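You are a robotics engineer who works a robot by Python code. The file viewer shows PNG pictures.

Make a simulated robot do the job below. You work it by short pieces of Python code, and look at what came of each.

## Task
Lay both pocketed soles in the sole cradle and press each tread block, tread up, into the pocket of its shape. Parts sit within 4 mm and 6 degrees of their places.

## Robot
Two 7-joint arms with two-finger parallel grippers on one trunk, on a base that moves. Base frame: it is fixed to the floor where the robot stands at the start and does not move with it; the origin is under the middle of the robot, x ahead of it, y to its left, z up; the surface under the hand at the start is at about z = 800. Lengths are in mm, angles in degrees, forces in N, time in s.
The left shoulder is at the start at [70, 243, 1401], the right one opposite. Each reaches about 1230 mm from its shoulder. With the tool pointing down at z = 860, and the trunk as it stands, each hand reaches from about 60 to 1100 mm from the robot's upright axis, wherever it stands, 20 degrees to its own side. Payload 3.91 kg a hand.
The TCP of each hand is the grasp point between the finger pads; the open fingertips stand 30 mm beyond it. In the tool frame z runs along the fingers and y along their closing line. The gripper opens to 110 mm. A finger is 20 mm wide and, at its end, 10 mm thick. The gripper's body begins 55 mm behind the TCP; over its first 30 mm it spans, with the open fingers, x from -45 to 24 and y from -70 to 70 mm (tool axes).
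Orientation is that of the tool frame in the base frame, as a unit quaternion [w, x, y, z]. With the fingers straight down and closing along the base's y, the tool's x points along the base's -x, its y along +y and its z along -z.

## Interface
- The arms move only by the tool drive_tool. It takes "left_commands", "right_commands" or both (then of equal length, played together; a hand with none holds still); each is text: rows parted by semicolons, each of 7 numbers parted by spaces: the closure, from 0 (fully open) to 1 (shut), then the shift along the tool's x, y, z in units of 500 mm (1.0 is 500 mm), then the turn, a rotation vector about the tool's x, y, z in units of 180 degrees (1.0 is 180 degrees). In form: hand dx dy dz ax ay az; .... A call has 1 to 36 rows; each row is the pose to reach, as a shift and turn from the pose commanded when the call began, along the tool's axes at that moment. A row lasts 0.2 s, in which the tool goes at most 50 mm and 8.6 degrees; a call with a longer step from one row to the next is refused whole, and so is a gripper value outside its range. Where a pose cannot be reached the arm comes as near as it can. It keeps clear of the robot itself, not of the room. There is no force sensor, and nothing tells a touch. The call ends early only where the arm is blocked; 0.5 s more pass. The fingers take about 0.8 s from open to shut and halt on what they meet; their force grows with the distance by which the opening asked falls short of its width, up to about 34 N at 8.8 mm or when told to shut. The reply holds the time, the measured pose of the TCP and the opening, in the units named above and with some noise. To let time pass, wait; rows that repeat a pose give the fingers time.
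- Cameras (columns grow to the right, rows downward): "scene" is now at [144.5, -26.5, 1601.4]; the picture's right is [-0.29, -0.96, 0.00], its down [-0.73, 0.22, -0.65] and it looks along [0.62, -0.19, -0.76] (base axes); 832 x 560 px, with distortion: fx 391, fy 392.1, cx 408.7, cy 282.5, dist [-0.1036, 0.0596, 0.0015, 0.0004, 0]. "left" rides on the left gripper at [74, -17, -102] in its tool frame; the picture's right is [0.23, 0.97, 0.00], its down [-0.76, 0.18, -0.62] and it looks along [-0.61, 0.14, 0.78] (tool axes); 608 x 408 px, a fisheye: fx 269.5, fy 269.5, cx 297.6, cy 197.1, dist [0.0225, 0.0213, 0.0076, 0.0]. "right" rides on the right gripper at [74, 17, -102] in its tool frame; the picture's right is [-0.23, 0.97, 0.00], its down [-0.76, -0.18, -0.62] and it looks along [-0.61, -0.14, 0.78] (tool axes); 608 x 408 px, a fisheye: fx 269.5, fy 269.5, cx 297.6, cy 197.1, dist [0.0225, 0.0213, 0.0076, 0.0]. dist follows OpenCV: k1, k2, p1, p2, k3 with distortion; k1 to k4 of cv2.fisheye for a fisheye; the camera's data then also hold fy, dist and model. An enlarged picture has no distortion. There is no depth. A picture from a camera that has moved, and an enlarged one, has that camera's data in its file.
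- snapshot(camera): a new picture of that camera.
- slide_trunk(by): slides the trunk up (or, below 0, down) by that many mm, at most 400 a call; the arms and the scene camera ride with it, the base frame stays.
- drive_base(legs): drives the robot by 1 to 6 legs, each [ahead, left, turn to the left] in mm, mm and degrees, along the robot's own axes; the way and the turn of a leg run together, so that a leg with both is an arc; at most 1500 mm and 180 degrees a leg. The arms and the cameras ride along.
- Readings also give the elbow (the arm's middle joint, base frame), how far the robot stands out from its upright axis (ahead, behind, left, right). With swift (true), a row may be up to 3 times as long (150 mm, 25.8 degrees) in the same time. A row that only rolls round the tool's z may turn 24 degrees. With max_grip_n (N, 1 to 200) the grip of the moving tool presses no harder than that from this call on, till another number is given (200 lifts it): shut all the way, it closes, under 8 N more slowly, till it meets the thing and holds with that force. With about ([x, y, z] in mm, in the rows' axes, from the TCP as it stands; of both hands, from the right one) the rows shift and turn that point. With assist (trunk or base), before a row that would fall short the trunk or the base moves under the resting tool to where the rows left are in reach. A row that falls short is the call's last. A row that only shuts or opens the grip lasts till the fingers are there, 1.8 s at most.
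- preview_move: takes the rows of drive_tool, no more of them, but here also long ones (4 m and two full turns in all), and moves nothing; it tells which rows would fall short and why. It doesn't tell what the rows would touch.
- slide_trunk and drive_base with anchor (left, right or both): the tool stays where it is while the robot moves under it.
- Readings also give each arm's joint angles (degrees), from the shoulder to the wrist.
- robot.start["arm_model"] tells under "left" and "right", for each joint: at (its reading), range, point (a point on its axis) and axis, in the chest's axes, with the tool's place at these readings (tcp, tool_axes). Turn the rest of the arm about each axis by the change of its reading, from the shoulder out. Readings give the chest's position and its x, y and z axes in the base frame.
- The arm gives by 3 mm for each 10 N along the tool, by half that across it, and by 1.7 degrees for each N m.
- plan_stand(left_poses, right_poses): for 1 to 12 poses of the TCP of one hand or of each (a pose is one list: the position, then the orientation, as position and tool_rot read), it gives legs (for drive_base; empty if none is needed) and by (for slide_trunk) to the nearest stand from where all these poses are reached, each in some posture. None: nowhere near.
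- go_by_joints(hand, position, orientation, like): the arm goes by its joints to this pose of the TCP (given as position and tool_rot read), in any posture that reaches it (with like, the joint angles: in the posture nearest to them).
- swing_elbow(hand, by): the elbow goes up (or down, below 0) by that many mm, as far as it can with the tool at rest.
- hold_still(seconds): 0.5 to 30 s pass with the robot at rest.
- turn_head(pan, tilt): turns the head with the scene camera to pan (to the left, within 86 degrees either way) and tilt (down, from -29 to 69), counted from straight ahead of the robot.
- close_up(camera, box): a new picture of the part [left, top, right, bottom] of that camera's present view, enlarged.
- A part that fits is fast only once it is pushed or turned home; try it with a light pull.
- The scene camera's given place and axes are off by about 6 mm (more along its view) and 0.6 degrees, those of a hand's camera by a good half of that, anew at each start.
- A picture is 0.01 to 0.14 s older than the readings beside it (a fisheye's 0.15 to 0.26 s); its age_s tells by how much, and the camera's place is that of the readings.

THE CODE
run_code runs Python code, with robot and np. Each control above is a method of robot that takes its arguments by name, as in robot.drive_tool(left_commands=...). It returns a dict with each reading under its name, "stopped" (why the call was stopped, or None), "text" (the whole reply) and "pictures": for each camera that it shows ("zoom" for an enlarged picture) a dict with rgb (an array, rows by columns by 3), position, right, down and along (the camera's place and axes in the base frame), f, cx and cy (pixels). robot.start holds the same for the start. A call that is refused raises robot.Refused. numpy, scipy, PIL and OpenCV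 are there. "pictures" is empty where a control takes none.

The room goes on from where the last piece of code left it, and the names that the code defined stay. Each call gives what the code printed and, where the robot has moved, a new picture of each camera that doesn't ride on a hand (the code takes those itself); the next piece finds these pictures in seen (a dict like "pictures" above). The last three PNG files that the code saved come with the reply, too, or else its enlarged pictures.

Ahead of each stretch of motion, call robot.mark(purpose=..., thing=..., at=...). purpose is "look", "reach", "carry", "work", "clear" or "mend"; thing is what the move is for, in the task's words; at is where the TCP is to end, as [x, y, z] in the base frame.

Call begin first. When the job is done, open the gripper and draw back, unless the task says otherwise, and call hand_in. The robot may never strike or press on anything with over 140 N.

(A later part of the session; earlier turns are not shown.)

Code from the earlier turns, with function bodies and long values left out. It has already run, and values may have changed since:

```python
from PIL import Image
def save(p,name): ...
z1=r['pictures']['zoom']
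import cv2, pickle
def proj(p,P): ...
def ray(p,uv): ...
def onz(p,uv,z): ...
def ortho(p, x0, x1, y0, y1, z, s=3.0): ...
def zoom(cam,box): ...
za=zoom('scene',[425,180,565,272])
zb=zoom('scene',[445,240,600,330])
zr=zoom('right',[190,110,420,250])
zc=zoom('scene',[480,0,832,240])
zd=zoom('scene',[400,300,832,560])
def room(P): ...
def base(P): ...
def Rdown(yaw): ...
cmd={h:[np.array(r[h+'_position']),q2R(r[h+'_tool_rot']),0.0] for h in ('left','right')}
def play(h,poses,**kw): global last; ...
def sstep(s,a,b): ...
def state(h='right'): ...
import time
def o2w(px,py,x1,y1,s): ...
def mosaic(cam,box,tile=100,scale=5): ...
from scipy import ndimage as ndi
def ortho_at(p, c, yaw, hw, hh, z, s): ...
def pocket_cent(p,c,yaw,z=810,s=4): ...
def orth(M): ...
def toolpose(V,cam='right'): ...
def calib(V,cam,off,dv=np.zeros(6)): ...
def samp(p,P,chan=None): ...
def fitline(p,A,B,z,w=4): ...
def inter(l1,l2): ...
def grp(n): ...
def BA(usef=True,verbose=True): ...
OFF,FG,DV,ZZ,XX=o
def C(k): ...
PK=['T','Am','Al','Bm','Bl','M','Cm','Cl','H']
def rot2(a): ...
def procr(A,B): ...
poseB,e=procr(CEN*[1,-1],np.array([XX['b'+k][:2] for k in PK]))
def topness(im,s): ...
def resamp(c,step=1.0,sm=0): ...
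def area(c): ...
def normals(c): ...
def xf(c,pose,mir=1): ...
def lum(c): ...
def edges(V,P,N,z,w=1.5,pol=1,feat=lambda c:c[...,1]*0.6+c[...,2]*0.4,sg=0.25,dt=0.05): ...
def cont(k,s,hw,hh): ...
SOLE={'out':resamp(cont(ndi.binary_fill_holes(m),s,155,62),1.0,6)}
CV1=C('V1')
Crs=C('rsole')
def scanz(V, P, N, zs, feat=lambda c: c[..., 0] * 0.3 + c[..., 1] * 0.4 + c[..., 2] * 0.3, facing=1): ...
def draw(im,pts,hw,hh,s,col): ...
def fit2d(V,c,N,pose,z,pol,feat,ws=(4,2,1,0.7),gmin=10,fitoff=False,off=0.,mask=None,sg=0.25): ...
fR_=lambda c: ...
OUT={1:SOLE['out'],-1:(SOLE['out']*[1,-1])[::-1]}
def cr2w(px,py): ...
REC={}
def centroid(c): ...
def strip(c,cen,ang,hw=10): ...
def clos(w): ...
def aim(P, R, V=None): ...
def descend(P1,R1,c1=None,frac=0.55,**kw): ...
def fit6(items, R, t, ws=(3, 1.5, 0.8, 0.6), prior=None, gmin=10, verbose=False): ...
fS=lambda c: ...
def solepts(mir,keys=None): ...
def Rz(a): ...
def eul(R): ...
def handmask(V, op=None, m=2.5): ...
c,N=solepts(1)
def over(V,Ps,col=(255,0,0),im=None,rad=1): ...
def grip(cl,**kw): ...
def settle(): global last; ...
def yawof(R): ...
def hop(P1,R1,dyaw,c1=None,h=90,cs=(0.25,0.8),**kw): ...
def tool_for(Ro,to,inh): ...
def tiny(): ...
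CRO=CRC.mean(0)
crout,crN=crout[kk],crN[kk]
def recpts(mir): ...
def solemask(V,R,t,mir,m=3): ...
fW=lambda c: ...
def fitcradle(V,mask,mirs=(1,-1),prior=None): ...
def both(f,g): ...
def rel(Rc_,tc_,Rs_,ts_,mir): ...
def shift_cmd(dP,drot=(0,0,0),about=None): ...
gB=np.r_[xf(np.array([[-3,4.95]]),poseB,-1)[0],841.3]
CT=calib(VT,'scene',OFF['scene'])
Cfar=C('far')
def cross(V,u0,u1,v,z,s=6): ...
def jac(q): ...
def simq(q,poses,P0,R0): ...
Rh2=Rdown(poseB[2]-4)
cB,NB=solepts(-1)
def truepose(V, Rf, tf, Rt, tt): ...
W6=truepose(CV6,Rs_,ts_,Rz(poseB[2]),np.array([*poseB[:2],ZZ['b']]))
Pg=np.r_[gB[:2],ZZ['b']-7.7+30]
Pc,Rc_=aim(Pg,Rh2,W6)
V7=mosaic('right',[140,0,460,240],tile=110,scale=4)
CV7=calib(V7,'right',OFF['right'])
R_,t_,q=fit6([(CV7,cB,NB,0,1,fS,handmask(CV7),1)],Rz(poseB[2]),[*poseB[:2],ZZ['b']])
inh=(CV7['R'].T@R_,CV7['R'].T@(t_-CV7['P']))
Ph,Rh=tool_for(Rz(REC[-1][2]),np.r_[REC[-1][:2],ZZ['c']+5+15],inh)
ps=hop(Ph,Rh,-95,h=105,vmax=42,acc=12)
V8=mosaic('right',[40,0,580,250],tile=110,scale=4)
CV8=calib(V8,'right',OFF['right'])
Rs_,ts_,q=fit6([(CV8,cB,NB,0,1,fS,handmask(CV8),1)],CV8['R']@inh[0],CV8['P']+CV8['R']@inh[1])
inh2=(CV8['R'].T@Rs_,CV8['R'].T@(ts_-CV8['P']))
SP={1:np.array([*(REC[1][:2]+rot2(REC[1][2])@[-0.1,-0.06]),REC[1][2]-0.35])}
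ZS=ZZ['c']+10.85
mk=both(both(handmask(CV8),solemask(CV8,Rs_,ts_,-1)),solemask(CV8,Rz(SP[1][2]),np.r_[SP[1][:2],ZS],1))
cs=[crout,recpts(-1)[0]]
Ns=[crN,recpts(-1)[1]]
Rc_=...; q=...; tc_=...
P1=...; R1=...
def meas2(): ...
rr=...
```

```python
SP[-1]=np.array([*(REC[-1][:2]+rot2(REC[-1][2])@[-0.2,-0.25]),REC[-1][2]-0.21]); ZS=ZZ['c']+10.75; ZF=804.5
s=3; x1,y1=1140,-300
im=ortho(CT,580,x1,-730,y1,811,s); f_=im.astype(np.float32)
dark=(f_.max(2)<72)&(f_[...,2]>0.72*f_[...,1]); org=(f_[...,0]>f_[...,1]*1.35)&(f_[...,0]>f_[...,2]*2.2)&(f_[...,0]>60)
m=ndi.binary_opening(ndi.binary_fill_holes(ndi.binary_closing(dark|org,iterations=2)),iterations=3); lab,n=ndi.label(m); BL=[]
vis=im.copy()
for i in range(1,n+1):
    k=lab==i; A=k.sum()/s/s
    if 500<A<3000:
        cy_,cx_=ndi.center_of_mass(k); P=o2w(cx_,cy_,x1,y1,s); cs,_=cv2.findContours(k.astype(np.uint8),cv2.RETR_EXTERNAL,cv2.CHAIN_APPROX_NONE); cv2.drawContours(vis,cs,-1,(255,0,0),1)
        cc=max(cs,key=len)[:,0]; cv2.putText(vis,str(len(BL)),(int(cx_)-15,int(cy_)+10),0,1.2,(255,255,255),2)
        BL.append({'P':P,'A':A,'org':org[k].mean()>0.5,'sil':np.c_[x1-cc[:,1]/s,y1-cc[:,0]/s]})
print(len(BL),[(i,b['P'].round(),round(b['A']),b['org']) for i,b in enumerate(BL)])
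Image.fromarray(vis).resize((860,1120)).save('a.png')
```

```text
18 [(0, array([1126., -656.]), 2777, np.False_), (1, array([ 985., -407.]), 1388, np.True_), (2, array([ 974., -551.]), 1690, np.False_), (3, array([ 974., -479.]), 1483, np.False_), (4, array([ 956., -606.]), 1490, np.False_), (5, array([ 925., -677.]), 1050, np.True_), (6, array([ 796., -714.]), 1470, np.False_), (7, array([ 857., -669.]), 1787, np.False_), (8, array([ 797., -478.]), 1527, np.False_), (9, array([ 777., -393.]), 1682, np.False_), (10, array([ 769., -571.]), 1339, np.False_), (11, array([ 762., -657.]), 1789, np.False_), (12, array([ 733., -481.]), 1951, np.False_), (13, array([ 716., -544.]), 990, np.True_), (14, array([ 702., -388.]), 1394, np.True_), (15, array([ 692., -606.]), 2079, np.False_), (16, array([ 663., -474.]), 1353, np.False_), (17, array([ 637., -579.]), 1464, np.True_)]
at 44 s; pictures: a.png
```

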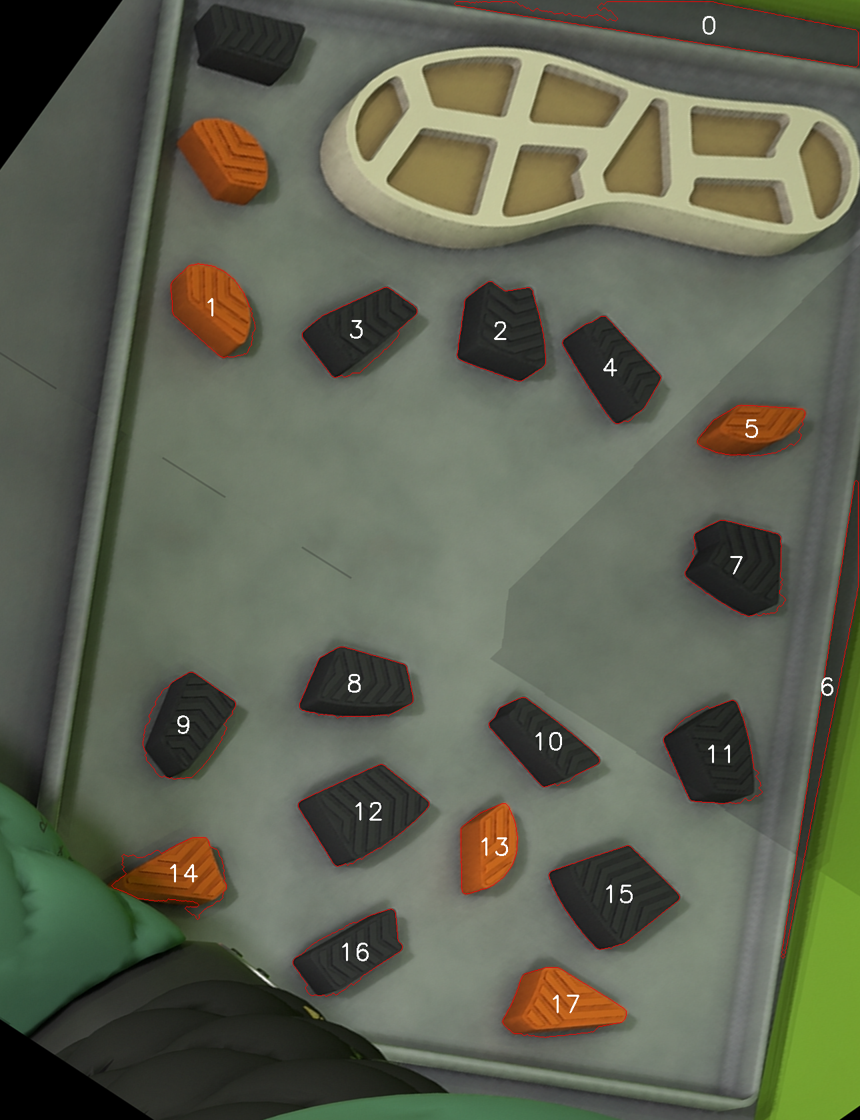

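```python
BL[0]={'P':np.array([1118.,-425]),'org':False}; BL[6]={'P':np.array([1060.,-412]),'org':True}
SH={}
for mir in (1,-1):
    for k in PK:
        cc=resamp(SOLE[k]*[1,mir],0.7); ce=centroid(cc); SH[(k,mir)]=(cc-ce,ce)
def inset(c,d,step=0.8):
    s=10; lo=c.min(0)-3; im=np.zeros(tuple(((c.max(0)+3-lo)*s).astype(int)[::-1]),np.uint8); cv2.fillPoly(im,[np.round((c-lo)*s*16).astype(np.int32)],1,shift=4)
    D=cv2.distanceTransform(im,cv2.DIST_L2,cv2.DIST_MASK_PRECISE)/s; cs,_=cv2.findContours((D>d+0.05).astype(np.uint8),cv2.RETR_EXTERNAL,cv2.CHAIN_APPROX_NONE)
    return resamp(max(cs,key=len)[:,0]/s+lo,step,4)
DEL=1.0; HB=12.
BS={k:inset(v[0],DEL) for k,v in SH.items()}
fBlk=lambda c:np.log(c[...,1]+12)*60
fOrg=lambda c:(np.log(c[...,1]+c[...,2]+24)-np.log(c[...,0]+12))*60
def silpts(c,Cc,z0,z1):
    # Cc: camera in the block's frame
    N=normals(c); dv=Cc[:2]-c; fc=(N*dv).sum(1)/np.linalg.norm(dv,axis=1); z=np.where(fc>0,z0,z1)
    ok=np.ones(len(c),bool); poly=c.astype(np.float32)
    for zz in np.linspace(z0,z1,4):
        q=Cc[:2]+(c+N*0.4-Cc[:2])*((zz-Cc[2])/(z-Cc[2]))[:,None]; ok&=np.array([cv2.pointPolygonTest(poly,(float(a),float(b)),False)<0 for a,b in q])
    return N,z,ok
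def fitblk(views,c,pose,org,z0,z1,ws=(2.5,1.2,0.7),free=False,gmin=8):
    pose=np.array(pose,float); off=0.; feat=fOrg if org else fBlk
    for w in ws:
        Js=[];ds=[];ks=[];tot=0
        for V,mask,wt in views:
            Cc=np.r_[(V['position'][:2]-pose[:2])@rot2(pose[2]),V['position'][2]]; N,z,ok=silpts(c,Cc,z0,z1)
            P=xf(c+N*off,pose); Nw=N@rot2(pose[2]).T; d,g=edges(V,P,Nw,z,w=w,pol=1,feat=feat)
            if mask is not None: ok&=mask(np.c_[P,z])
            uv=proj(V,np.c_[P,z]); h_,w_=V['rgb'].shape[:2]; ok&=(uv[:,0]>8)&(uv[:,0]<w_-8)&(uv[:,1]>8)&(uv[:,1]<h_-8); tot+=ok.sum()
            r_=P-pose[:2]; J=np.c_[Nw,np.radians(1)*(r_[:,0]*Nw[:,1]-r_[:,1]*Nw[:,0])]
            if free:
                sl=((P-V['position'][:2])*Nw).sum(1)/(V['position'][2]-z); J=np.c_[J,np.ones(len(J)),sl*(z==z1),sl*(z==z0)*(free>1)]
            Js.append(J); ds.append(d); ks.append((ok&(g>gmin))*wt)
        J=np.vstack(Js); d=np.concatenate(ds); k=np.concatenate(ks); wt=k*1.
        if (k>0).sum()<20: return pose,0,9,(off,z1,z0)
        for it in range(8):
            x=np.linalg.lstsq(J*wt[:,None],d*wt,rcond=None)[0]; e=d-J@x; sc=max(0.1,1.5*np.median(np.abs(e[k>0]))); wt=k/np.sqrt(1+(e/sc)**2)/np.sqrt(1+(e/sc/2)**2)
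        pose+=x[:3]
        if free: off+=x[3]; z1+=x[4]; z0+=x[5]
    return pose,((np.abs(e)<0.35)&(k>0)).sum()/tot,np.median(np.abs(e[k>0])),(off,z1,z0)
def segblk(V,b,s=2):
    im,W=ortho_at(V,b['P'],0,40,40,810.5,s); f_=im.astype(np.float32)
    m=((f_[...,0]>f_[...,1]*1.35)&(f_[...,0]>60)) if b['org'] else ((f_.max(2)<66)&(f_[...,2]>0.8*f_[...,1]))
    m=ndi.binary_opening(ndi.binary_fill_holes(ndi.binary_closing(m,iterations=1)),iterations=2); lab,n=ndi.label(m); return lab==lab[40*s,40*s],W
Ct2=C('t2'); Ct3=C('t3'); Cb=calib(zb,'scene',OFF['scene'],DV['S0'])
t0=time.time()
for i,b in enumerate(BL):
    V=Ct2 if (b['P'][0]<820) else CT; m,W=segblk(V,b); cen=W[m].mean(0)[:2]; cand=[]
    for key,cc in BS.items():
        if (key[0] in 'TMH')!=bool(b['org']): continue
        sc=[]
        for yaw in range(0,360,4):
            P=xf(cc[::2],[*cen,yaw]); im=np.zeros(m.shape,np.uint8)
            for z in np.linspace(ZF,ZF+HB,5):
                q=V['position'][:2]+(P-V['position'][:2])*(810.5-V['position'][2])/(z-V['position'][2])-b['P']
                cv2.fillPoly(im,[np.round(np.c_[q[:,0]+40,40-q[:,1]]*2*16).astype(np.int32)],1,shift=4)
            sc.append((im&m).sum()/(im|m).sum())
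        sc=np.array(sc)
        for j in np.where((sc>=np.roll(sc,1))&(sc>=np.roll(sc,-1)))[0]: cand.append((sc[j],key,j*4))
    cand.sort(reverse=True); b['cand']=cand[:6]; b['cen']=cen
    print(i,[(round(a,3),k,y) for a,k,y in cand[:3]])
print(time.time()-t0); tiny()
```

```text
0 [(np.float64(0.741), ('Cl', 1), np.int64(76)), (np.float64(0.726), ('Cl', 1), np.int64(260)), (np.float64(0.724), ('Cl', -1), np.int64(248))]
1 [(np.float64(0.96), ('H', -1), np.int64(116)), (np.float64(0.906), ('H', 1), np.int64(136)), (np.float64(0.887), ('H', 1), np.int64(324))]
2 [(np.float64(0.951), ('Bm', -1), np.int64(168)), (np.float64(0.887), ('Bm', 1), np.int64(264)), (np.float64(0.876), ('Bm', 1), np.int64(76))]
3 [(np.float64(0.911), ('Bl', 1), np.int64(116)), (np.float64(0.872), ('Al', 1), np.int64(300)), (np.float64(0.865), ('Al', -1), np.int64(296))]
4 [(np.float64(0.947), ('Cm', -1), np.int64(40)), (np.float64(0.887), ('Cm', 1), np.int64(36)), (np.float64(0.863), ('Cm', 1), np.int64(208))]
5 [(np.float64(0.954), ('T', -1), np.int64(204)), (np.float64(0.875), ('T', 1), np.int64(164)), (np.float64(0.865), ('T', -1), np.int64(24))]
6 [(np.float64(0.964), ('H', 1), np.int64(144)), (np.float64(0.908), ('H', -1), np.int64(124)), (np.float64(0.889), ('H', -1), np.int64(300))]
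7 [(np.float64(0.955), ('Bm', 1), np.int64(260)), (np.float64(0.892), ('Bm', -1), np.int64(164)), (np.float64(0.876), ('Bm', -1), np.int64(348))]
8 [(np.float64(0.959), ('Al', -1), np.int64(256)), (np.float64(0.926), ('Bl', 1), np.int64(76)), (np.float64(0.901), ('Bl', -1), np.int64(84))]
9 [(np.float64(0.967), ('Bl', -1), np.int64(336)), (np.float64(0.888), ('Al', -1), np.int64(148)), (np.float64(0.879), ('Al', 1), np.int64(160))]
10 [(np.float64(0.922), ('Cm', 1), np.int64(44)), (np.float64(0.876), ('Cm', -1), np.int64(48)), (np.float64(0.853), ('Cm', -1), np.int64(236))]
11 [(np.float64(0.943), ('Al', 1), np.int64(204)), (np.float64(0.897), ('Cl', -1), np.int64(12)), (np.float64(0.893), ('Cl', 1), np.int64(192))]
12 [(np.float64(0.97), ('Am', 1), np.int64(292)), (np.float64(0.867), ('Am', -1), np.int64(300)), (np.float64(0.844), ('Am', -1), np.int64(136))]
13 [(np.float64(0.976), ('T', 1), np.int64(244)), (np.float64(0.905), ('T', 1), np.int64(64)), (np.float64(0.889), ('T', -1), np.int64(280))]
14 [(np.float64(0.927), ('M', -1), np.int64(200)), (np.float64(0.848), ('M', 1), np.int64(0)), (np.float64(0.751), ('H', 1), np.int64(188))]
15 [(np.float64(0.955), ('Am', -1), np.int64(44)), (np.float64(0.848), ('Am', 1), np.int64(200)), (np.float64(0.846), ('Am', 1), np.int64(32))]
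16 [(np.float64(0.958), ('Cl', -1), np.int64(120)), (np.float64(0.902), ('Cl', 1), np.int64(304)), (np.float64(0.876), ('Cl', 1), np.int64(124))]
17 [(np.float64(0.929), ('M', 1), np.int64(156)), (np.float64(0.919), ('M', -1), np.int64(356)), (np.float64(0.749), ('H', 1), np.int64(348))]
4.760138988494873
at 44 s; pictures: t.png
```

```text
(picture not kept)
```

```python
Czr=calib(zr,'right',OFF['right']); Czr['open']=109.8; Crs['open']=109.8
Cz1=calib(za,'scene',OFF['scene'],DV['S0'])
def viewsfor(i):
    b=BL[i]; L=[(CV1,handmask(CV1),1.5)]
    if b['P'][0]<820: L+=[(Ct2,None,1),(Cb,None,0.7)] if i not in (10,13,11) else [(Ct2,None,1)]
    else: L+=[(CT,None,1)]+([(Cfar,None,.7)] if i!=7 else [])
    return L
for i,b in enumerate(BL):
    res=[]; cands=[(k,y) for a,k,y in b['cand'][:4]]
    if i==0: cands+=[(('Cl',1),76),(('Cl',1),260),(('Cl',-1),80)]
    for key,y in cands:
        st_=[*b['cen'],y] if i else [1117,-425,y]
        ps_,fr,md,_=fitblk(viewsfor(i),BS[key],st_,b['org'],ZF,ZF+HB,ws=(4,3,2,1.2,0.8)); res.append((fr,key,ps_,md))
    res.sort(key=lambda x:-x[0]); b['key']=res[0][1]; b['pose']=res[0][2]
    ps_,fr,md,ex=fitblk(viewsfor(i),BS[b['key']],b['pose'],b['org'],ZF,ZF+HB,ws=(2,1.2,0.8,.6),free=True); b['pose']=ps_
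    print(i,b['key'],ps_,round(res[0][0],2),'next',[(round(x[0],2),x[1]) for x in res[1:3]],'free',round(fr,2),round(md,2),np.array(ex))
tiny()
```

```text
0 ('Cl', 1) [1118.75 -424.8   257.85] 0.48 next [(np.float64(0.48), ('Cl', 1)), (np.float64(0.33), ('Cl', -1))] free 0.85 0.16 [  0.48 814.82 804.5 ]
1 ('H', -1) [ 990.15 -405.84  300.23] 0.26 next [(np.float64(0.24), ('H', 1)), (np.float64(0.22), ('H', -1))] free 0.28 0.17 [  0.62 814.37 804.5 ]
2 ('Bm', -1) [ 975.41 -552.77  169.26] 0.36 next [(np.float64(0.28), ('Bm', 1)), (np.float64(0.25), ('Bm', 1))] free 0.75 0.12 [  0.82 813.79 804.5 ]
3 ('Bl', 1) [ 976.49 -481.19  117.3 ] 0.4 next [(np.float64(0.32), ('Al', 1)), (np.float64(0.31), ('Al', -1))] free 0.61 0.14 [  0.72 814.17 804.5 ]
4 ('Cm', -1) [ 956.97 -608.23   38.39] 0.36 next [(np.float64(0.3), ('Cm', 1)), (np.float64(0.27), ('Cm', 1))] free 0.6 0.15 [  0.81 813.84 804.5 ]
5 ('T', -1) [ 926.47 -677.13  205.69] 0.56 next [(np.float64(0.29), ('T', 1)), (np.float64(0.26), ('T', -1))] free 0.75 0.16 [  0.69 814.06 804.5 ]
6 ('H', 1) [1061.41 -414.4   145.35] 0.56 next [(np.float64(0.29), ('H', -1)), (np.float64(0.28), ('H', -1))] free 0.82 0.14 [  1.12 813.91 804.5 ]
7 ('Bm', 1) [ 858.05 -670.15  258.68] 0.64 next [(np.float64(0.48), ('Bm', -1)), (np.float64(0.42), ('Bm', -1))] free 1.0 0.1 [  0.52 814.77 804.5 ]
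8 ('Al', -1) [ 798.25 -480.2   256.94] 0.55 next [(np.float64(0.31), ('Bl', 1)), (np.float64(0.26), ('Al', 1))] free 0.81 0.14 [  1.04 813.02 804.5 ]
9 ('Bl', -1) [ 778.85 -394.8   334.65] 0.58 next [(np.float64(0.38), ('Al', 1)), (np.float64(0.31), ('Bl', 1))] free 0.87 0.15 [  0.68 813.86 804.5 ]
10 ('Cm', -1) [ 767.63 -569.97  236.38] 0.35 next [(np.float64(0.32), ('Cm', 1)), (np.float64(0.25), ('Cl', 1))] free 0.38 0.1 [ -0.42 818.12 804.5 ]
11 ('Al', 1) [ 763.15 -657.42  202.28] 0.71 next [(np.float64(0.68), ('Bl', -1)), (np.float64(0.32), ('Cl', 1))] free 1.0 0.05 [  0.34 815.17 804.5 ]
12 ('Am', 1) [ 734.79 -483.68  292.77] 0.44 next [(np.float64(0.25), ('Am', -1)), (np.float64(0.23), ('Am', -1))] free 0.5 0.05 [  0.27 815.76 804.5 ]
13 ('T', 1) [ 716.48 -545.83  242.85] 0.48 next [(np.float64(0.31), ('T', 1)), (np.float64(0.23), ('T', -1))] free 0.79 0.05 [  0.62 813.97 804.5 ]
14 ('M', -1) [ 702.54 -387.69  200.59] 0.54 next [(np.float64(0.31), ('M', 1)), (np.float64(0.28), ('H', 1))] free 0.79 0.1 [  0.67 814.23 804.5 ]
15 ('Am', -1) [ 693.06 -607.49   47.47] 0.53 next [(np.float64(0.35), ('Am', 1)), (np.float64(0.31), ('Am', 1))] free 0.84 0.1 [  0.5  814.72 804.5 ]
16 ('Cl', -1) [ 664.25 -477.38  117.83] 0.49 next [(np.float64(0.42), ('Cl', 1)), (np.float64(0.35), ('Cl', 1))] free 0.66 0.11 [  0.46 814.93 804.5 ]
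17 ('M', 1) [ 637.26 -580.73  157.75] 0.59 next [(np.float64(0.35), ('H', -1)), (np.float64(0.32), ('M', -1))] free 0.67 0.16 [  0.56 814.81 804.5 ]
at 44 s; pictures: t.png
```

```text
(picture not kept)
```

```python
BL[1]['key']=('H',-1); BL[1]['pose']=np.array([*BL[1]['cen'],116.]); BL[10]['key']=('Cm',1); BL[10]['pose']=np.array([*BL[10]['cen'],44.])
def crop_blk(V,c,pose,z0,z1,size=420,pad=1.25):
    P=xf(c,pose); uv=np.vstack([proj(V,np.c_[P,0*P[:,0]+z]) for z in (z0,z1)]); ce=(uv.min(0)+uv.max(0))/2; hw=(uv.max(0)-uv.min(0)).max()/2*pad; k=size/2/hw
    im=cv2.warpAffine(V['rgb'],np.array([[k,0,size/2-k*ce[0]],[0,k,size/2-k*ce[1]]]),(size,size),flags=cv2.INTER_CUBIC); im=(255*(im/255.)**0.65).astype(np.uint8)
    for z,col in ((z0,(0,255,255)),(z1,(255,0,0))):
        for u,v in (proj(V,np.c_[P,0*P[:,0]+z])[::2]-ce)*k+size/2: cv2.circle(im,(int(round(u)),int(round(v))),1,col,-1)
    return im
ims=[]
for i,V in ((4,W6),(4,CV1),(2,CV1),(12,CV1),(13,CV1),(1,CT),(10,Ct2),(11,Ct2)):
    b=BL[i]; mk=handmask(V) if 'P' in V else None
    ps_,fr,md,ex=fitblk([(V,mk,1)],BS[b['key']],b['pose'],b['org'],ZF,ZF+9.5,ws=(3,2,1.2,0.8,.6)); ps_,fr,md,ex=fitblk([(V,mk,1)],BS[b['key']],ps_,b['org'],ZF,ZF+9.5,ws=(1.2,0.8,.6),free=True)
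    print(i,ps_,round(fr,2),round(md,2),np.array(ex)); cc=BS[b['key']]; ims.append(crop_blk(V,cc+normals(cc)*ex[0],ps_,ZF,ex[1],size=400))
Image.fromarray(np.vstack([np.hstack(ims[:4]),np.hstack(ims[4:])])).save('a.png')
```

```text
4 [ 956.88 -608.93   36.81] 0.57 0.13 [  0.89 814.24 804.5 ]
4 [ 956.81 -608.35   38.37] 0.68 0.05 [  0.79 812.15 804.5 ]
2 [ 974.26 -552.62  169.05] 0.78 0.04 [ -0.34 817.54 804.5 ]
12 [ 734.79 -483.69  292.76] 0.95 0.05 [  0.27 815.78 804.5 ]
13 [ 716.63 -545.88  242.76] 0.98 0.04 [  0.53 814.6  804.5 ]
1 [ 987.39 -406.79  117.61] 0.82 0.1 [  0.69 814.72 804.5 ]
10 [ 768.28 -572.51   46.  ] 1.0 0.06 [  0.39 815.11 804.5 ]
11 [ 763.15 -657.45  202.32] 1.0 0.06 [  0.36 815.14 804.5 ]
at 44 s; pictures: a.png
```

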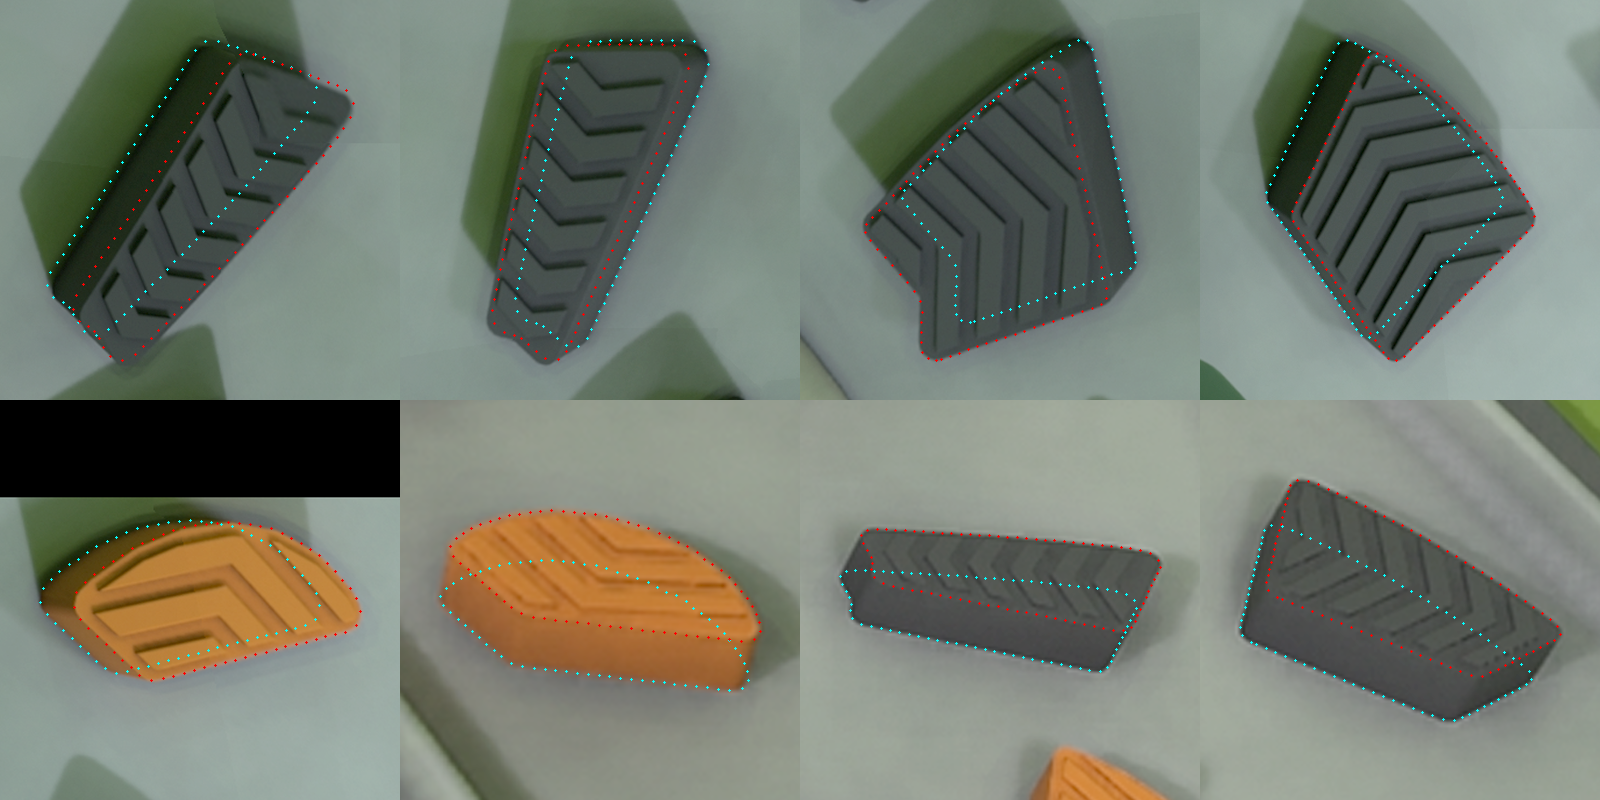

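```python
DEL=0.65; HB=11.0
BS={k:inset(v[0],DEL) for k,v in SH.items()}
for i,b in enumerate(BL):
    V=Ct2 if b['P'][0]<820 else CT
    ps_,fr,md,ex=fitblk([(V,None,1)],BS[b['key']],b['pose'],b['org'],ZF,ZF+HB,ws=(3,2,1.2,0.8,.6)); b['pose']=ps_; print(i,b['key'],ps_,room(np.r_[ps_[:2],0])[:2].round(),round(fr,2),round(md,2))
def rectdist(Q,x0,x1,y0,y1):
    dx=np.maximum(np.maximum(x0-Q[:,0],Q[:,0]-x1),0); dy=np.maximum(np.maximum(y0-Q[:,1],Q[:,1]-y1),0); return np.hypot(dx,dy).min()
def grasps(k):
    c=resamp(BS[(k,1)],0.25,2); Nn=normals(c); out=[]
    for th in np.arange(0,180,0.5):
        q=c@rot2(th); n=Nn@rot2(th)
        for s_ in np.arange(-9,9.1,1):
            m=np.abs(q[:,0]-s_)<=10; qq=q[m]; nn=n[m]; hi=qq[:,1].max(); lo=qq[:,1].min()
            A=qq[:,1]>hi-0.15; B=qq[:,1]<lo+0.15; a=(qq[A,0].min()-s_,qq[A,0].max()-s_); b=(qq[B,0].min()-s_,qq[B,0].max()-s_)
            sa=np.degrees(np.abs(np.arctan2(nn[A,0],nn[A,1]))).min(); sb=np.degrees(np.abs(np.arctan2(nn[B,0],-nn[B,1]))).min()
            marg=min(a[1]-b[0],b[1]-a[0])   # how well the two contacts oppose each other
            sl=max(sa,sb)
            if marg>=1.0 and max(a[1]-a[0],b[1]-b[0])>=7 and sl<22:
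                out.append(dict(th=th,s=s_,w=hi-lo,cen=rot2(th)@[s_,(hi+lo)/2],marg=marg,sl=sl,span=max(a[1]-a[0],b[1]-b[0]),a=a,b=b))
    return out
GR={k:grasps(k) for k in PK}
for k in PK:
    for g in GR[k]:
        g['clr']={}
        for o_ in PK:
            if o_==k: continue
            Q=(BS[(o_,1)]+SH[(o_,1)][1]-SH[(k,1)][1]-g['cen'])@rot2(g['th']); h=g['w']/2
            d=min(rectdist(Q,-10,10,h,h+12),rectdist(Q,-10,10,-h-12,-h))
            if d<3: g['clr'][o_]=round(d,1)
    best={}
    for g in GR[k]:
        g['score']=min(g['marg'],6)+0.15*min(g['span'],20)-0.15*g['sl']-0.35*abs(g['s']); kk=(round(g['th']/6),tuple(sorted(g['clr'])))
        if kk not in best or g['score']>best[kk]['score']: best[kk]=g
    print(k)
    for g in sorted(best.values(),key=lambda g:-g['score'])[:7]: print('   th',g['th'],'s',g['s'],'w %.1f marg %.1f span %.1f slope %.0f score %.1f'%(g['w'],g['marg'],g['span'],g['sl'],g['score']),{a:float(b) for a,b in g['clr'].items()})
tiny()
```

```text
0 ('Cl', 1) [1118.54 -424.56  257.93] [1181. -193.] 0.86 0.17
1 ('H', -1) [ 987.12 -406.53  118.05] [1048. -202.] 0.91 0.14
2 ('Bm', -1) [ 974.86 -551.72  168.99] [1065. -346.] 0.86 0.18
3 ('Bl', 1) [ 976.   -480.06  117.32] [1052. -276.] 0.9 0.05
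4 ('Cm', -1) [ 956.42 -607.23   38.22] [1058. -404.] 0.78 0.15
5 ('T', -1) [ 926.04 -676.39  205.18] [1042. -478.] 0.9 0.14
6 ('H', 1) [1060.86 -413.75  145.11] [1122. -194.] 0.84 0.14
7 ('Bm', 1) [ 857.95 -669.64  259.06] [ 974. -485.] 0.8 0.12
8 ('Al', -1) [ 797.58 -478.92  256.57] [ 877. -310.] 1.0 0.11
9 ('Bl', -1) [ 778.44 -394.15  335.25] [ 841. -231.] 1.0 0.09
10 ('Cm', 1) [ 768.16 -572.33   45.96] [ 867. -408.] 0.97 0.1
11 ('Al', 1) [ 763.11 -657.2   202.12] [ 879. -492.] 0.98 0.14
12 ('Am', 1) [ 733.9  -481.82  292.95] [ 815. -326.] 0.97 0.05
13 ('T', 1) [ 715.98 -544.66  242.94] [ 810. -391.] 0.92 0.05
14 ('M', -1) [ 702.32 -386.85  200.45] [ 765. -239.] 0.95 0.1
15 ('Am', -1) [ 693.06 -607.19   47.22] [ 800. -457.] 0.96 0.09
16 ('Cl', -1) [ 663.59 -475.79  117.99] [ 745. -334.] 0.99 0.1
17 ('M', 1) [ 637.14 -580.42  157.59] [ 740. -442.] 0.93 0.06
T
   th 118.5 s 0.0 w 18.1 marg 9.5 span 19.8 slope 0 score 8.9 {'Am': 0.2}
   th 118.0 s 8.0 w 18.2 marg 7.4 span 12.5 slope 0 score 5.0 {'Am': 0.2, 'Al': 2.4}
   th 116.5 s 1.0 w 18.3 marg 1.6 span 7.2 slope 0 score 2.3 {'Am': 0.0}
   th 116.5 s 7.0 w 18.3 marg 1.6 span 7.2 slope 0 score 0.2 {'Am': 0.0, 'Al': 2.9}
Am
   th 118.5 s -3.0 w 45.1 marg 6.4 span 19.8 slope 1 score 7.8 {'T': 0.1, 'Bm': 0.0}
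   th 2.5 s -6.0 w 38.0 marg 5.9 span 19.8 slope 0 score 6.8 {'Al': 0.1}
   th 99.0 s -4.0 w 46.4 marg 3.7 span 19.8 slope 2 score 5.0 {'T': 0.0, 'Bm': 0.2}
   th 3.5 s -6.0 w 38.0 marg 6.7 span 7.0 slope 1 score 4.8 {'Al': 0.0}
   th 99.5 s -4.0 w 46.4 marg 3.6 span 19.5 slope 2 score 4.8 {'T': 0.0, 'Bm': 0.1}
   th 10.0 s 1.0 w 38.0 marg 1.0 span 11.5 slope 8 score 1.2 {'Al': 0.0}
Al
   th 100.0 s 0.0 w 44.6 marg 8.3 span 17.8 slope 0 score 8.6 {'T': 0.0, 'Bl': 0.2}
   th 100.0 s 5.0 w 44.6 marg 5.3 span 19.0 slope 0 score 6.3 {'Bl': 0.2}
   th 64.0 s 0.0 w 46.2 marg 4.7 span 11.2 slope 3 score 6.0 {'T': 0.1, 'Bl': 0.0}
   th 63.5 s 0.0 w 46.2 marg 4.6 span 11.0 slope 2 score 5.9 {'T': 0.0, 'Am': 3.0, 'Bl': 0.0}
   th 99.0 s -4.0 w 44.7 marg 5.3 span 10.3 slope 1 score 5.3 {'T': 0.0, 'Bl': 0.1}
   th 63.0 s 0.0 w 46.2 marg 4.2 span 8.7 slope 2 score 5.2 {'T': 0.0, 'Am': 2.7, 'Bl': 0.0}
   th 175.5 s 7.0 w 28.3 marg 6.1 span 10.5 slope 0 score 5.1 {'Am': 0.0}
Bm
   th 99.5 s 0.0 w 35.2 marg 8.3 span 19.0 slope 1 score 8.8 {'Am': 0.1, 'M': 0.0}
   th 99.0 s 0.0 w 35.2 marg 9.0 span 19.3 slope 1 score 8.7 {'Am': 0.1, 'M': 0.0}
   th 157.5 s 0.0 w 32.3 marg 5.9 span 10.7 slope 2 score 7.2 {'Bl': 0.0}
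   th 159.5 s 0.0 w 32.3 marg 4.5 span 8.2 slope 0 score 5.7 {'Bl': 0.0}
   th 158.0 s -6.0 w 32.3 marg 5.9 span 10.5 slope 1 score 5.2 {'Am': 2.3, 'Bl': 0.0}
   th 159.5 s -6.0 w 32.3 marg 4.5 span 11.0 slope 0 score 4.0 {'Am': 2.9, 'Bl': 0.0}
   th 100.0 s -9.0 w 35.2 marg 3.1 span 7.8 slope 1 score 1.1 {'Am': 0.0}
Bl
   th 117.0 s 0.0 w 40.7 marg 5.2 span 10.0 slope 0 score 6.7 {'Al': 0.0, 'M': 0.2}
   th 177.5 s -8.0 w 27.9 marg 6.6 span 19.8 slope 1 score 6.0 {'Bm': 0.2}
   th 116.5 s 0.0 w 40.8 marg 4.6 span 9.0 slope 1 score 5.9 {'Al': 0.0, 'M': 0.0}
   th 100.0 s 0.0 w 42.0 marg 2.0 span 19.0 slope 1 score 4.8 {'Al': 0.2, 'M': 0.0}
   th 9.5 s 5.0 w 28.5 marg 1.0 span 11.0 slope 6 score -0.0 {'Bm': 0.0}
   th 8.5 s 5.0 w 28.4 marg 1.0 span 8.3 slope 5 score -0.3 {'Bm': 0.0}
M
   th 179.0 s 0.0 w 46.8 marg 6.0 span 19.7 slope 1 score 8.8 {'Bl': 1.5}
   th 0.0 s -1.0 w 46.8 marg 5.9 span 18.0 slope 2 score 7.9 {}
   th 117.0 s -3.0 w 30.2 marg 6.2 span 19.8 slope 0 score 7.9 {'Bm': 2.0, 'Bl': 0.2, 'Cm': 0.0}
   th 117.0 s -1.0 w 30.2 marg 4.2 span 19.8 slope 0 score 6.8 {'Bl': 0.1, 'Cm': 0.0}
   th 116.5 s -3.0 w 30.2 marg 6.2 span 12.5 slope 1 score 6.7 {'Bm': 1.9, 'Bl': 0.0, 'Cm': 0.0}
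   th 81.0 s -3.0 w 31.9 marg 4.5 span 19.5 slope 0 score 6.4 {'Bm': 0.0, 'Cm': 1.1, 'Cl': 0.3}
   th 80.5 s -3.0 w 31.9 marg 4.3 span 19.3 slope 0 score 6.1 {'Bm': 0.0, 'Cm': 1.1, 'Cl': 0.4}
Cm
   th 99.5 s 0.0 w 49.8 marg 4.6 span 8.2 slope 2 score 5.6 {'M': 0.4, 'H': 0.0}
   th 99.0 s 0.0 w 49.8 marg 4.5 span 7.7 slope 1 score 5.5 {'M': 0.4, 'H': 0.0}
   th 3.5 s -9.0 w 19.5 marg 6.2 span 17.0 slope 0 score 5.4 {'Cl': 0.0}
   th 3.0 s -9.0 w 19.4 marg 6.0 span 14.8 slope 0 score 5.0 {'Cl': 0.0}
   th 99.5 s 2.0 w 49.8 marg 4.6 span 8.2 slope 2 score 4.9 {'M': 0.4, 'Cl': 2.9, 'H': 0.0}
   th 99.0 s 3.0 w 49.8 marg 4.4 span 7.5 slope 1 score 4.3 {'M': 0.4, 'Cl': 2.2, 'H': 0.0}
   th 176.0 s 0.0 w 18.9 marg 1.1 span 14.5 slope 8 score 2.1 {'Cl': 0.2}
Cl
   th 80.5 s 0.0 w 47.1 marg 5.9 span 16.2 slope 2 score 8.1 {'M': 0.4, 'H': 0.0}
   th 81.0 s 0.0 w 47.1 marg 5.8 span 15.5 slope 2 score 7.9 {'M': 0.3, 'H': 0.0}
   th 178.0 s 0.0 w 22.1 marg 3.6 span 19.8 slope 2 score 6.2 {'Cm': 0.0}
   th 107.0 s 0.0 w 44.7 marg 4.2 span 12.4 slope 2 score 5.8 {'M': 0.0, 'H': 0.0}
   th 106.0 s -2.0 w 44.7 marg 5.0 span 10.6 slope 1 score 5.7 {'M': 0.0, 'Cm': 2.3, 'H': 0.0}
   th 104.5 s -4.0 w 44.6 marg 5.0 span 8.9 slope 1 score 4.8 {'M': 0.0, 'Cm': 1.1, 'H': 0.2}
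   th 175.5 s 2.0 w 22.0 marg 2.6 span 19.8 slope 3 score 4.4 {'Cm': 0.4}
H
   th 69.5 s 0.0 w 22.5 marg 9.2 span 19.8 slope 0 score 9.0 {'Cm': 0.1}
   th 68.5 s 0.0 w 22.6 marg 6.4 span 17.0 slope 0 score 8.5 {'Cm': 0.2}
   th 69.5 s 1.0 w 22.5 marg 9.2 span 18.8 slope 0 score 8.5 {'Cm': 0.1, 'Cl': 2.4}
   th 68.5 s 1.0 w 22.5 marg 6.9 span 16.5 slope 0 score 8.1 {'Cm': 0.2, 'Cl': 2.5}
at 44 s; pictures: t.png
```

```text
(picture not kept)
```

```python
zw=zoom('scene',[520,0,640,160]); Czw=calib(zw,'scene',OFF['scene']); Czc=calib(zc,'scene',OFF['scene'],DV['S0'])
def darkline(V,rows,x0,slope,w=14):
    out=[]
    for y in rows:
        xc=int(x0+slope*(y-rows[0])); pr=V['rgb'][y-2:y+3,xc-w:xc+w,1].astype(float).mean(0); out.append([xc-w+np.argmin(ndi.gaussian_filter1d(pr,1.5)),y])
    return np.array(out,float)
a=darkline(Czc,list(range(140,420,20)),236,(147-236)/(425-140)); 
p0=proj(Czw,base([[1262,-565,z] for z in (850,1250)])); print(p0)
rows=list(range(int(p0[1,1])+10,int(p0[0,1]),20)); sl=(p0[0,0]-p0[1,0])/(p0[0,1]-p0[1,1]); b_=darkline(Czw,rows,p0[1,0]+sl*10,sl,18)
def az(V,uv): d=ray(V,uv); return np.degrees(np.arctan2(d[:,1],d[:,0]))
print(az(Czc,a),az(Czw,b_))
A_=np.radians(np.median(az(Czc,a))); B_=np.radians(np.median(az(Czw,b_)))
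cn=inter((Czc['position'][:2],Czc['position'][:2]+[np.cos(A_),np.sin(A_)]),(Czw['position'][:2],Czw['position'][:2]+[np.cos(B_),np.sin(B_)])); print('corner',room(np.r_[cn,0]))
Czd=calib(zd,'scene',OFF['scene'],DV['S0']); print('table edge',room(onz(Czd,[[405,97],[360,0]],801)),'skirt floor',room(onz(Czd,[[257,300],[322,483]],0)))
zl2=zoom('left',[170,70,330,230]); Cl2=calib(zl2,'left',OFF['left']); Pt,Rt=cmd['right'][:2]
def boxpts(lo,hi,st=4):
    out=[]
    for ax in range(3):
        o=[a for a in range(3) if a!=ax]
        for i in (lo,hi):
            for j in (lo,hi):
                for t in np.arange(lo[ax],hi[ax]+.1,st):
                    p=[0,0,0]; p[ax]=t; p[o[0]]=i[o[0]]; p[o[1]]=j[o[1]]; out.append(p)
    return np.array(out,float)
HP=np.vstack([boxpts([-45,-70,-85],[24,70,-55]),boxpts([55,-5,-130],[100,40,-90])])
zs2=zoom('scene',[335,240,435,350]); Cs2=calib(zs2,'scene',OFF['scene'])
i1=over(Cl2,HP@Rt.T+Pt,im=(255*(zl2['rgb']/255.)**.6).astype(np.uint8),rad=1); i2=over(Cs2,HP@Rt.T+Pt,im=(255*(zs2['rgb']/255.)**.6).astype(np.uint8),rad=1)
Image.fromarray(np.hstack([i1[:563],i2[:563]])).save('a.png')
```

```text
[[312.46 478.91]
 [481.68  -8.08]]
[-38.48 -38.54 -38.54 -38.55 -38.51 -38.51 -38.52 -38.53 -38.53 -38.54 -38.55 -38.5  -38.51 -38.51] [-55.78 -55.81 -55.8  -55.83 -55.87 -55.86 -55.86 -55.86 -55.86 -55.85 -55.85 -55.85 -55.85 -55.84 -55.84 -55.84 -55.84 -55.87 -55.87 -55.87 -55.86 -55.86
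 -55.86 -55.85]
corner [1265.18 -566.42    0.  ]
table edge [[ 636.31 -555.6   801.  ]
 [ 807.25 -563.78  801.  ]] skirt floor [[ 645.26 -563.98    0.  ]
 [ 307.7  -583.55    0.  ]]
at 44 s; pictures: a.png
```

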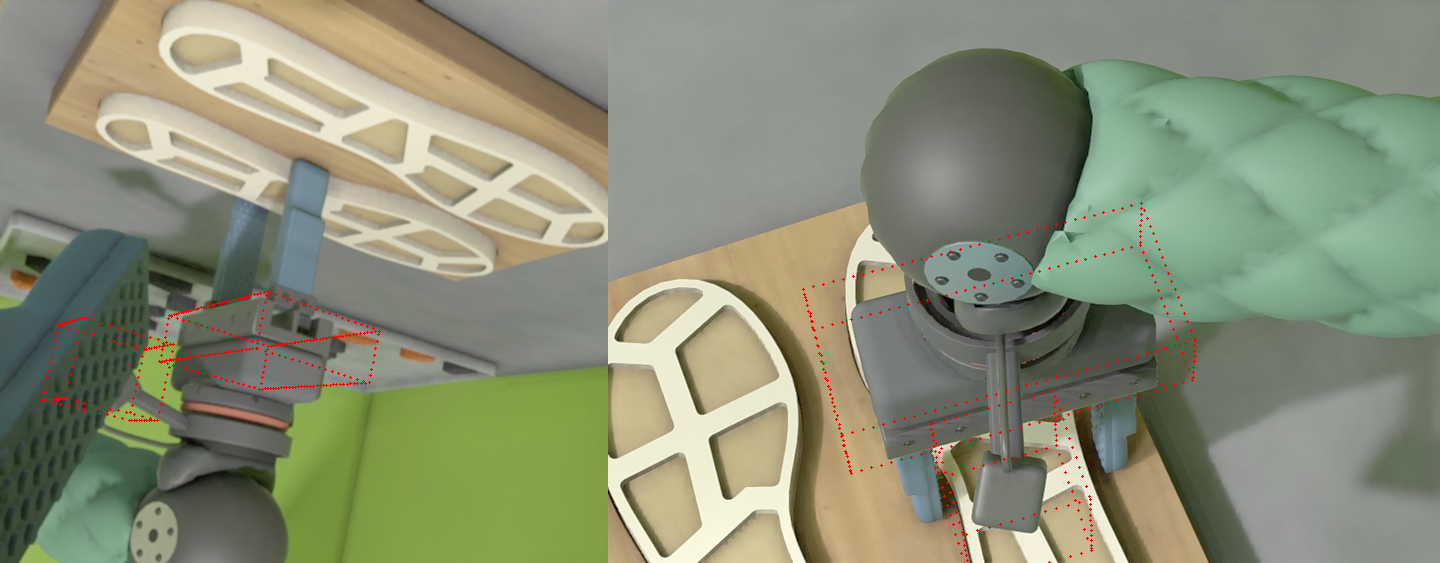

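```python
Cz=calib(z1,'scene',OFF['scene'],DV['S0'])
TR=onz(Cz,[[103,77],[467,48],[705,458],[220,520]],815.5)[:,:2]; print(room(np.c_[TR,[0]*4]))
rim=inset(resamp(TR,5)/10,0.7,0.2)*10   # inner foot of the rim, 7 mm in
def pickg(k,th,s_): return min(GR[k],key=lambda g:abs(g['th']-th)+abs(g['s']-s_))
GP={'T':pickg('T',118.5,0),'Bl':pickg('Bl',117,0),'Bm':pickg('Bm',99.5,0),'Am':pickg('Am',2.5,-6),'Al':pickg('Al',100,5),'Cm':pickg('Cm',99.5,0),'Cl':pickg('Cl',80.5,0),'H':pickg('H',69.5,0),'M':pickg('M',179.5,-0)}
for k,g in GP.items(): print(k,g['th'],g['s'],round(g['w'],1),np.array(g['a']),np.array(g['b']),g['clr'])
HANDP=np.array([[x,y] for x in(-24,24) for y in(-58,58)]+[[-45,-25],[-45,25],[95,-15],[95,35]],float)
def wrap(a,c=0): return (a-c+180)%360-180+c
def pocketpose(key):
    mir=key[1]; return np.r_[xf(SH[key][1][None],SP[mir])[0],SP[mir][2]]
def options(i,g=None):
    b=BL[i]; k,mir=b['key']; g=g or GP[k]; ce=g['cen']*[1,mir]; out=[]
    Pp=xf(ce[None],b['pose'])[0]; pp=pocketpose(b['key']); Pq=xf(ce[None],pp)[0]
    for fl in (0,180):
        y0=wrap(b['pose'][2]+mir*g['th']+fl,-8); y1=wrap(pp[2]+mir*g['th']+fl,57)
        Hh=room(np.c_[HANDP,0*HANDP[:,0]]@Rdown(y0).T+np.r_[Pp,0]); wall=min(Hh[:,1].min()+562,1260-Hh[:,0].max())
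        h=g['w']/2
        def fd(Q): Q=(Q-Pp)@rot2(y0); return min(rectdist(Q,-10,10,h,h+10),rectdist(Q,-10,10,-h-10,-h))
        nb=min([(fd(xf(BS[o['key']],o['pose'])),j) for j,o in enumerate(BL) if j!=i and not o.get('done')]+[(99,-1)])
        out.append(dict(y0=y0,y1=y1,wall=wall,rim=fd(rim),nb=nb,Pp=Pp,Pq=Pq,ce=ce,w=g['w'],ang=mir*g['th']+fl))
    return out
for i,b in enumerate(BL):
    o_=options(i); print(i,b['key'],'rim %.0f nb %.0f(%d)'%(o_[0]['rim'],*o_[0]['nb']),' | '.join('pick %.0f place %.0f d %.0f wall %.0f'%(o['y0'],o['y1'],o['y1']-o['y0'],o['wall']) for o in o_))
tiny()
```

```text
[[1207.76 -150.99    0.  ]
 [1223.78 -517.62    0.  ]
 [ 706.44 -542.71    0.  ]
 [ 682.47 -172.95    0.  ]]
T 118.5 0.0 18.1 [-9.92  9.83] [0.3  5.55] {'Am': np.float64(0.2)}
Bl 117.0 0.0 40.7 [-0.03  9.98] [3.24 5.22] {'Al': np.float64(0.0), 'M': np.float64(0.2)}
Bm 99.5 0.0 35.2 [-2.49 -0.77] [-9.06  9.94] {'Am': np.float64(0.1), 'M': np.float64(0.0)}
Am 2.5 -6.0 38.0 [-9.92  9.86] [-9.74 -4.  ] {'Al': np.float64(0.1)}
Al 100.0 5.0 44.6 [-9.81  9.2 ] [-6.   -4.52] {'Bl': np.float64(0.2)}
Cm 99.5 0.0 49.8 [-3.75 -2.27] [-7.39  0.84] {'M': np.float64(0.4), 'H': np.float64(0.0)}
Cl 80.5 0.0 47.1 [3.92 5.4 ] [-6.38  9.86] {'M': np.float64(0.4), 'H': np.float64(0.0)}
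H 69.5 0.0 22.5 [0.6  6.85] [-9.91  9.85] {'Cm': np.float64(0.1)}
M 179.5 0.0 46.8 [-9.8   9.67] [3.46 5.69] {'Bl': np.float64(1.8)}
0 ('Cl', 1) rim 0 nb 37(6) pick -22 place 69 d 91 wall 30 | pick 158 place -111 d -269 wall -17
1 ('H', -1) rim 18 nb 34(3) pick 49 place -81 d -130 wall 149 | pick -131 place 99 d 230 wall 133
2 ('Bm', -1) rim 112 nb 25(4) pick 69 place -111 d -181 wall 119 | pick -111 place 69 d 179 wall 131
3 ('Bl', 1) rim 88 nb 32(2) pick -126 place 106 d 232 wall 137 | pick 54 place -74 d -128 wall 145
4 ('Cm', -1) rim 85 nb 17(2) pick -61 place -111 d -50 wall 102 | pick 119 place 69 d -50 wall 63
5 ('T', -1) rim 29 nb 31(7) pick 87 place 230 d 143 wall -15 | pick -93 place 50 d 143 wall 36
6 ('H', 1) rim 10 nb 24(0) pick -145 place 58 d 204 wall 46 | pick 35 place -122 d -156 wall 79
7 ('Bm', 1) rim 11 nb 49(5) pick -1 place 88 d 90 wall 18 | pick -181 place -92 d 90 wall 18
8 ('Al', -1) rim 106 nb 20(12) pick 157 place -112 d -268 wall 188 | pick -23 place 68 d 92 wall 188
9 ('Bl', -1) rim 30 nb 31(8) pick -142 place 231 d 373 wall 275 | pick 38 place 51 d 13 wall 249
10 ('Cm', 1) rim 84 nb 28(15) pick 145 place 88 d -57 wall 85 | pick -35 place -92 d -57 wall 92
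11 ('Al', 1) rim 1 nb 47(7) pick -58 place 89 d 147 wall 7 | pick 122 place -91 d -213 wall -28
12 ('Am', 1) rim 82 nb 19(16) pick -65 place -9 d 56 wall 187 | pick 115 place 171 d 56 wall 144
13 ('T', 1) rim 93 nb 16(15) pick 1 place 107 d 106 wall 108 | pick -179 place -73 d 106 wall 108
14 ('M', -1) rim 24 nb 37(9) pick 21 place 169 d 148 wall 263 | pick -159 place -11 d 148 wall 265
15 ('Am', -1) rim 44 nb 17(17) pick 45 place -14 d -59 wall 13 | pick -135 place 166 d 301 wall 48
16 ('Cl', -1) rim 15 nb 25(12) pick 37 place -92 d -130 wall 145 | pick -143 place 88 d 230 wall 170
17 ('M', 1) rim 13 nb 32(15) pick -23 place 168 d 191 wall 54 | pick 157 place -12 d -169 wall 54
at 44 s; pictures: t.png
```

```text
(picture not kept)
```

```python
zA=zoom('scene',[435,165,495,210]); CA=calib(zA,'scene',OFF['scene'])
def roomview(V,u,v,hw,z,s=6):
    c_=base([u,v,0]); im,W=ortho_at(V,c_,-11.5+90,hw,hw,z,s); im=(255*(im/255.)**.7).astype(np.uint8)
    return im[::-1,::-1].copy(),W[::-1,::-1]
def drawW(im,W,P,col):
    hw=(np.linalg.norm(W[0,0]-W[0,-1]))/2; ex=(W[0,1]-W[0,0])[:2]; ey=(W[1,0]-W[0,0])[:2]
    for p in P: d=p[:2]-W[0,0,:2]; cv2.circle(im,(int(round(d@ex/(ex@ex))),int(round(d@ey/(ey@ey)))),1,col,-1)
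ims=[]
for V,i in ((CA,0),(Cfar,0),(Ct2,11)):
    b=BL[i]; u,v,_=room(np.r_[b['pose'][:2],0]); im,W=roomview(V,u,v,48,815.5,5.5); drawW(im,W,xf(BS[b['key']],b['pose'])[::2],(255,0,0)); drawW(im,W,resamp(TR,3),(0,255,255)); drawW(im,W,resamp(rim,3),(255,255,0)); ims.append(im)
Image.fromarray(np.hstack(ims)).save('a.png')
```

```text
at 44 s; pictures: a.png
```

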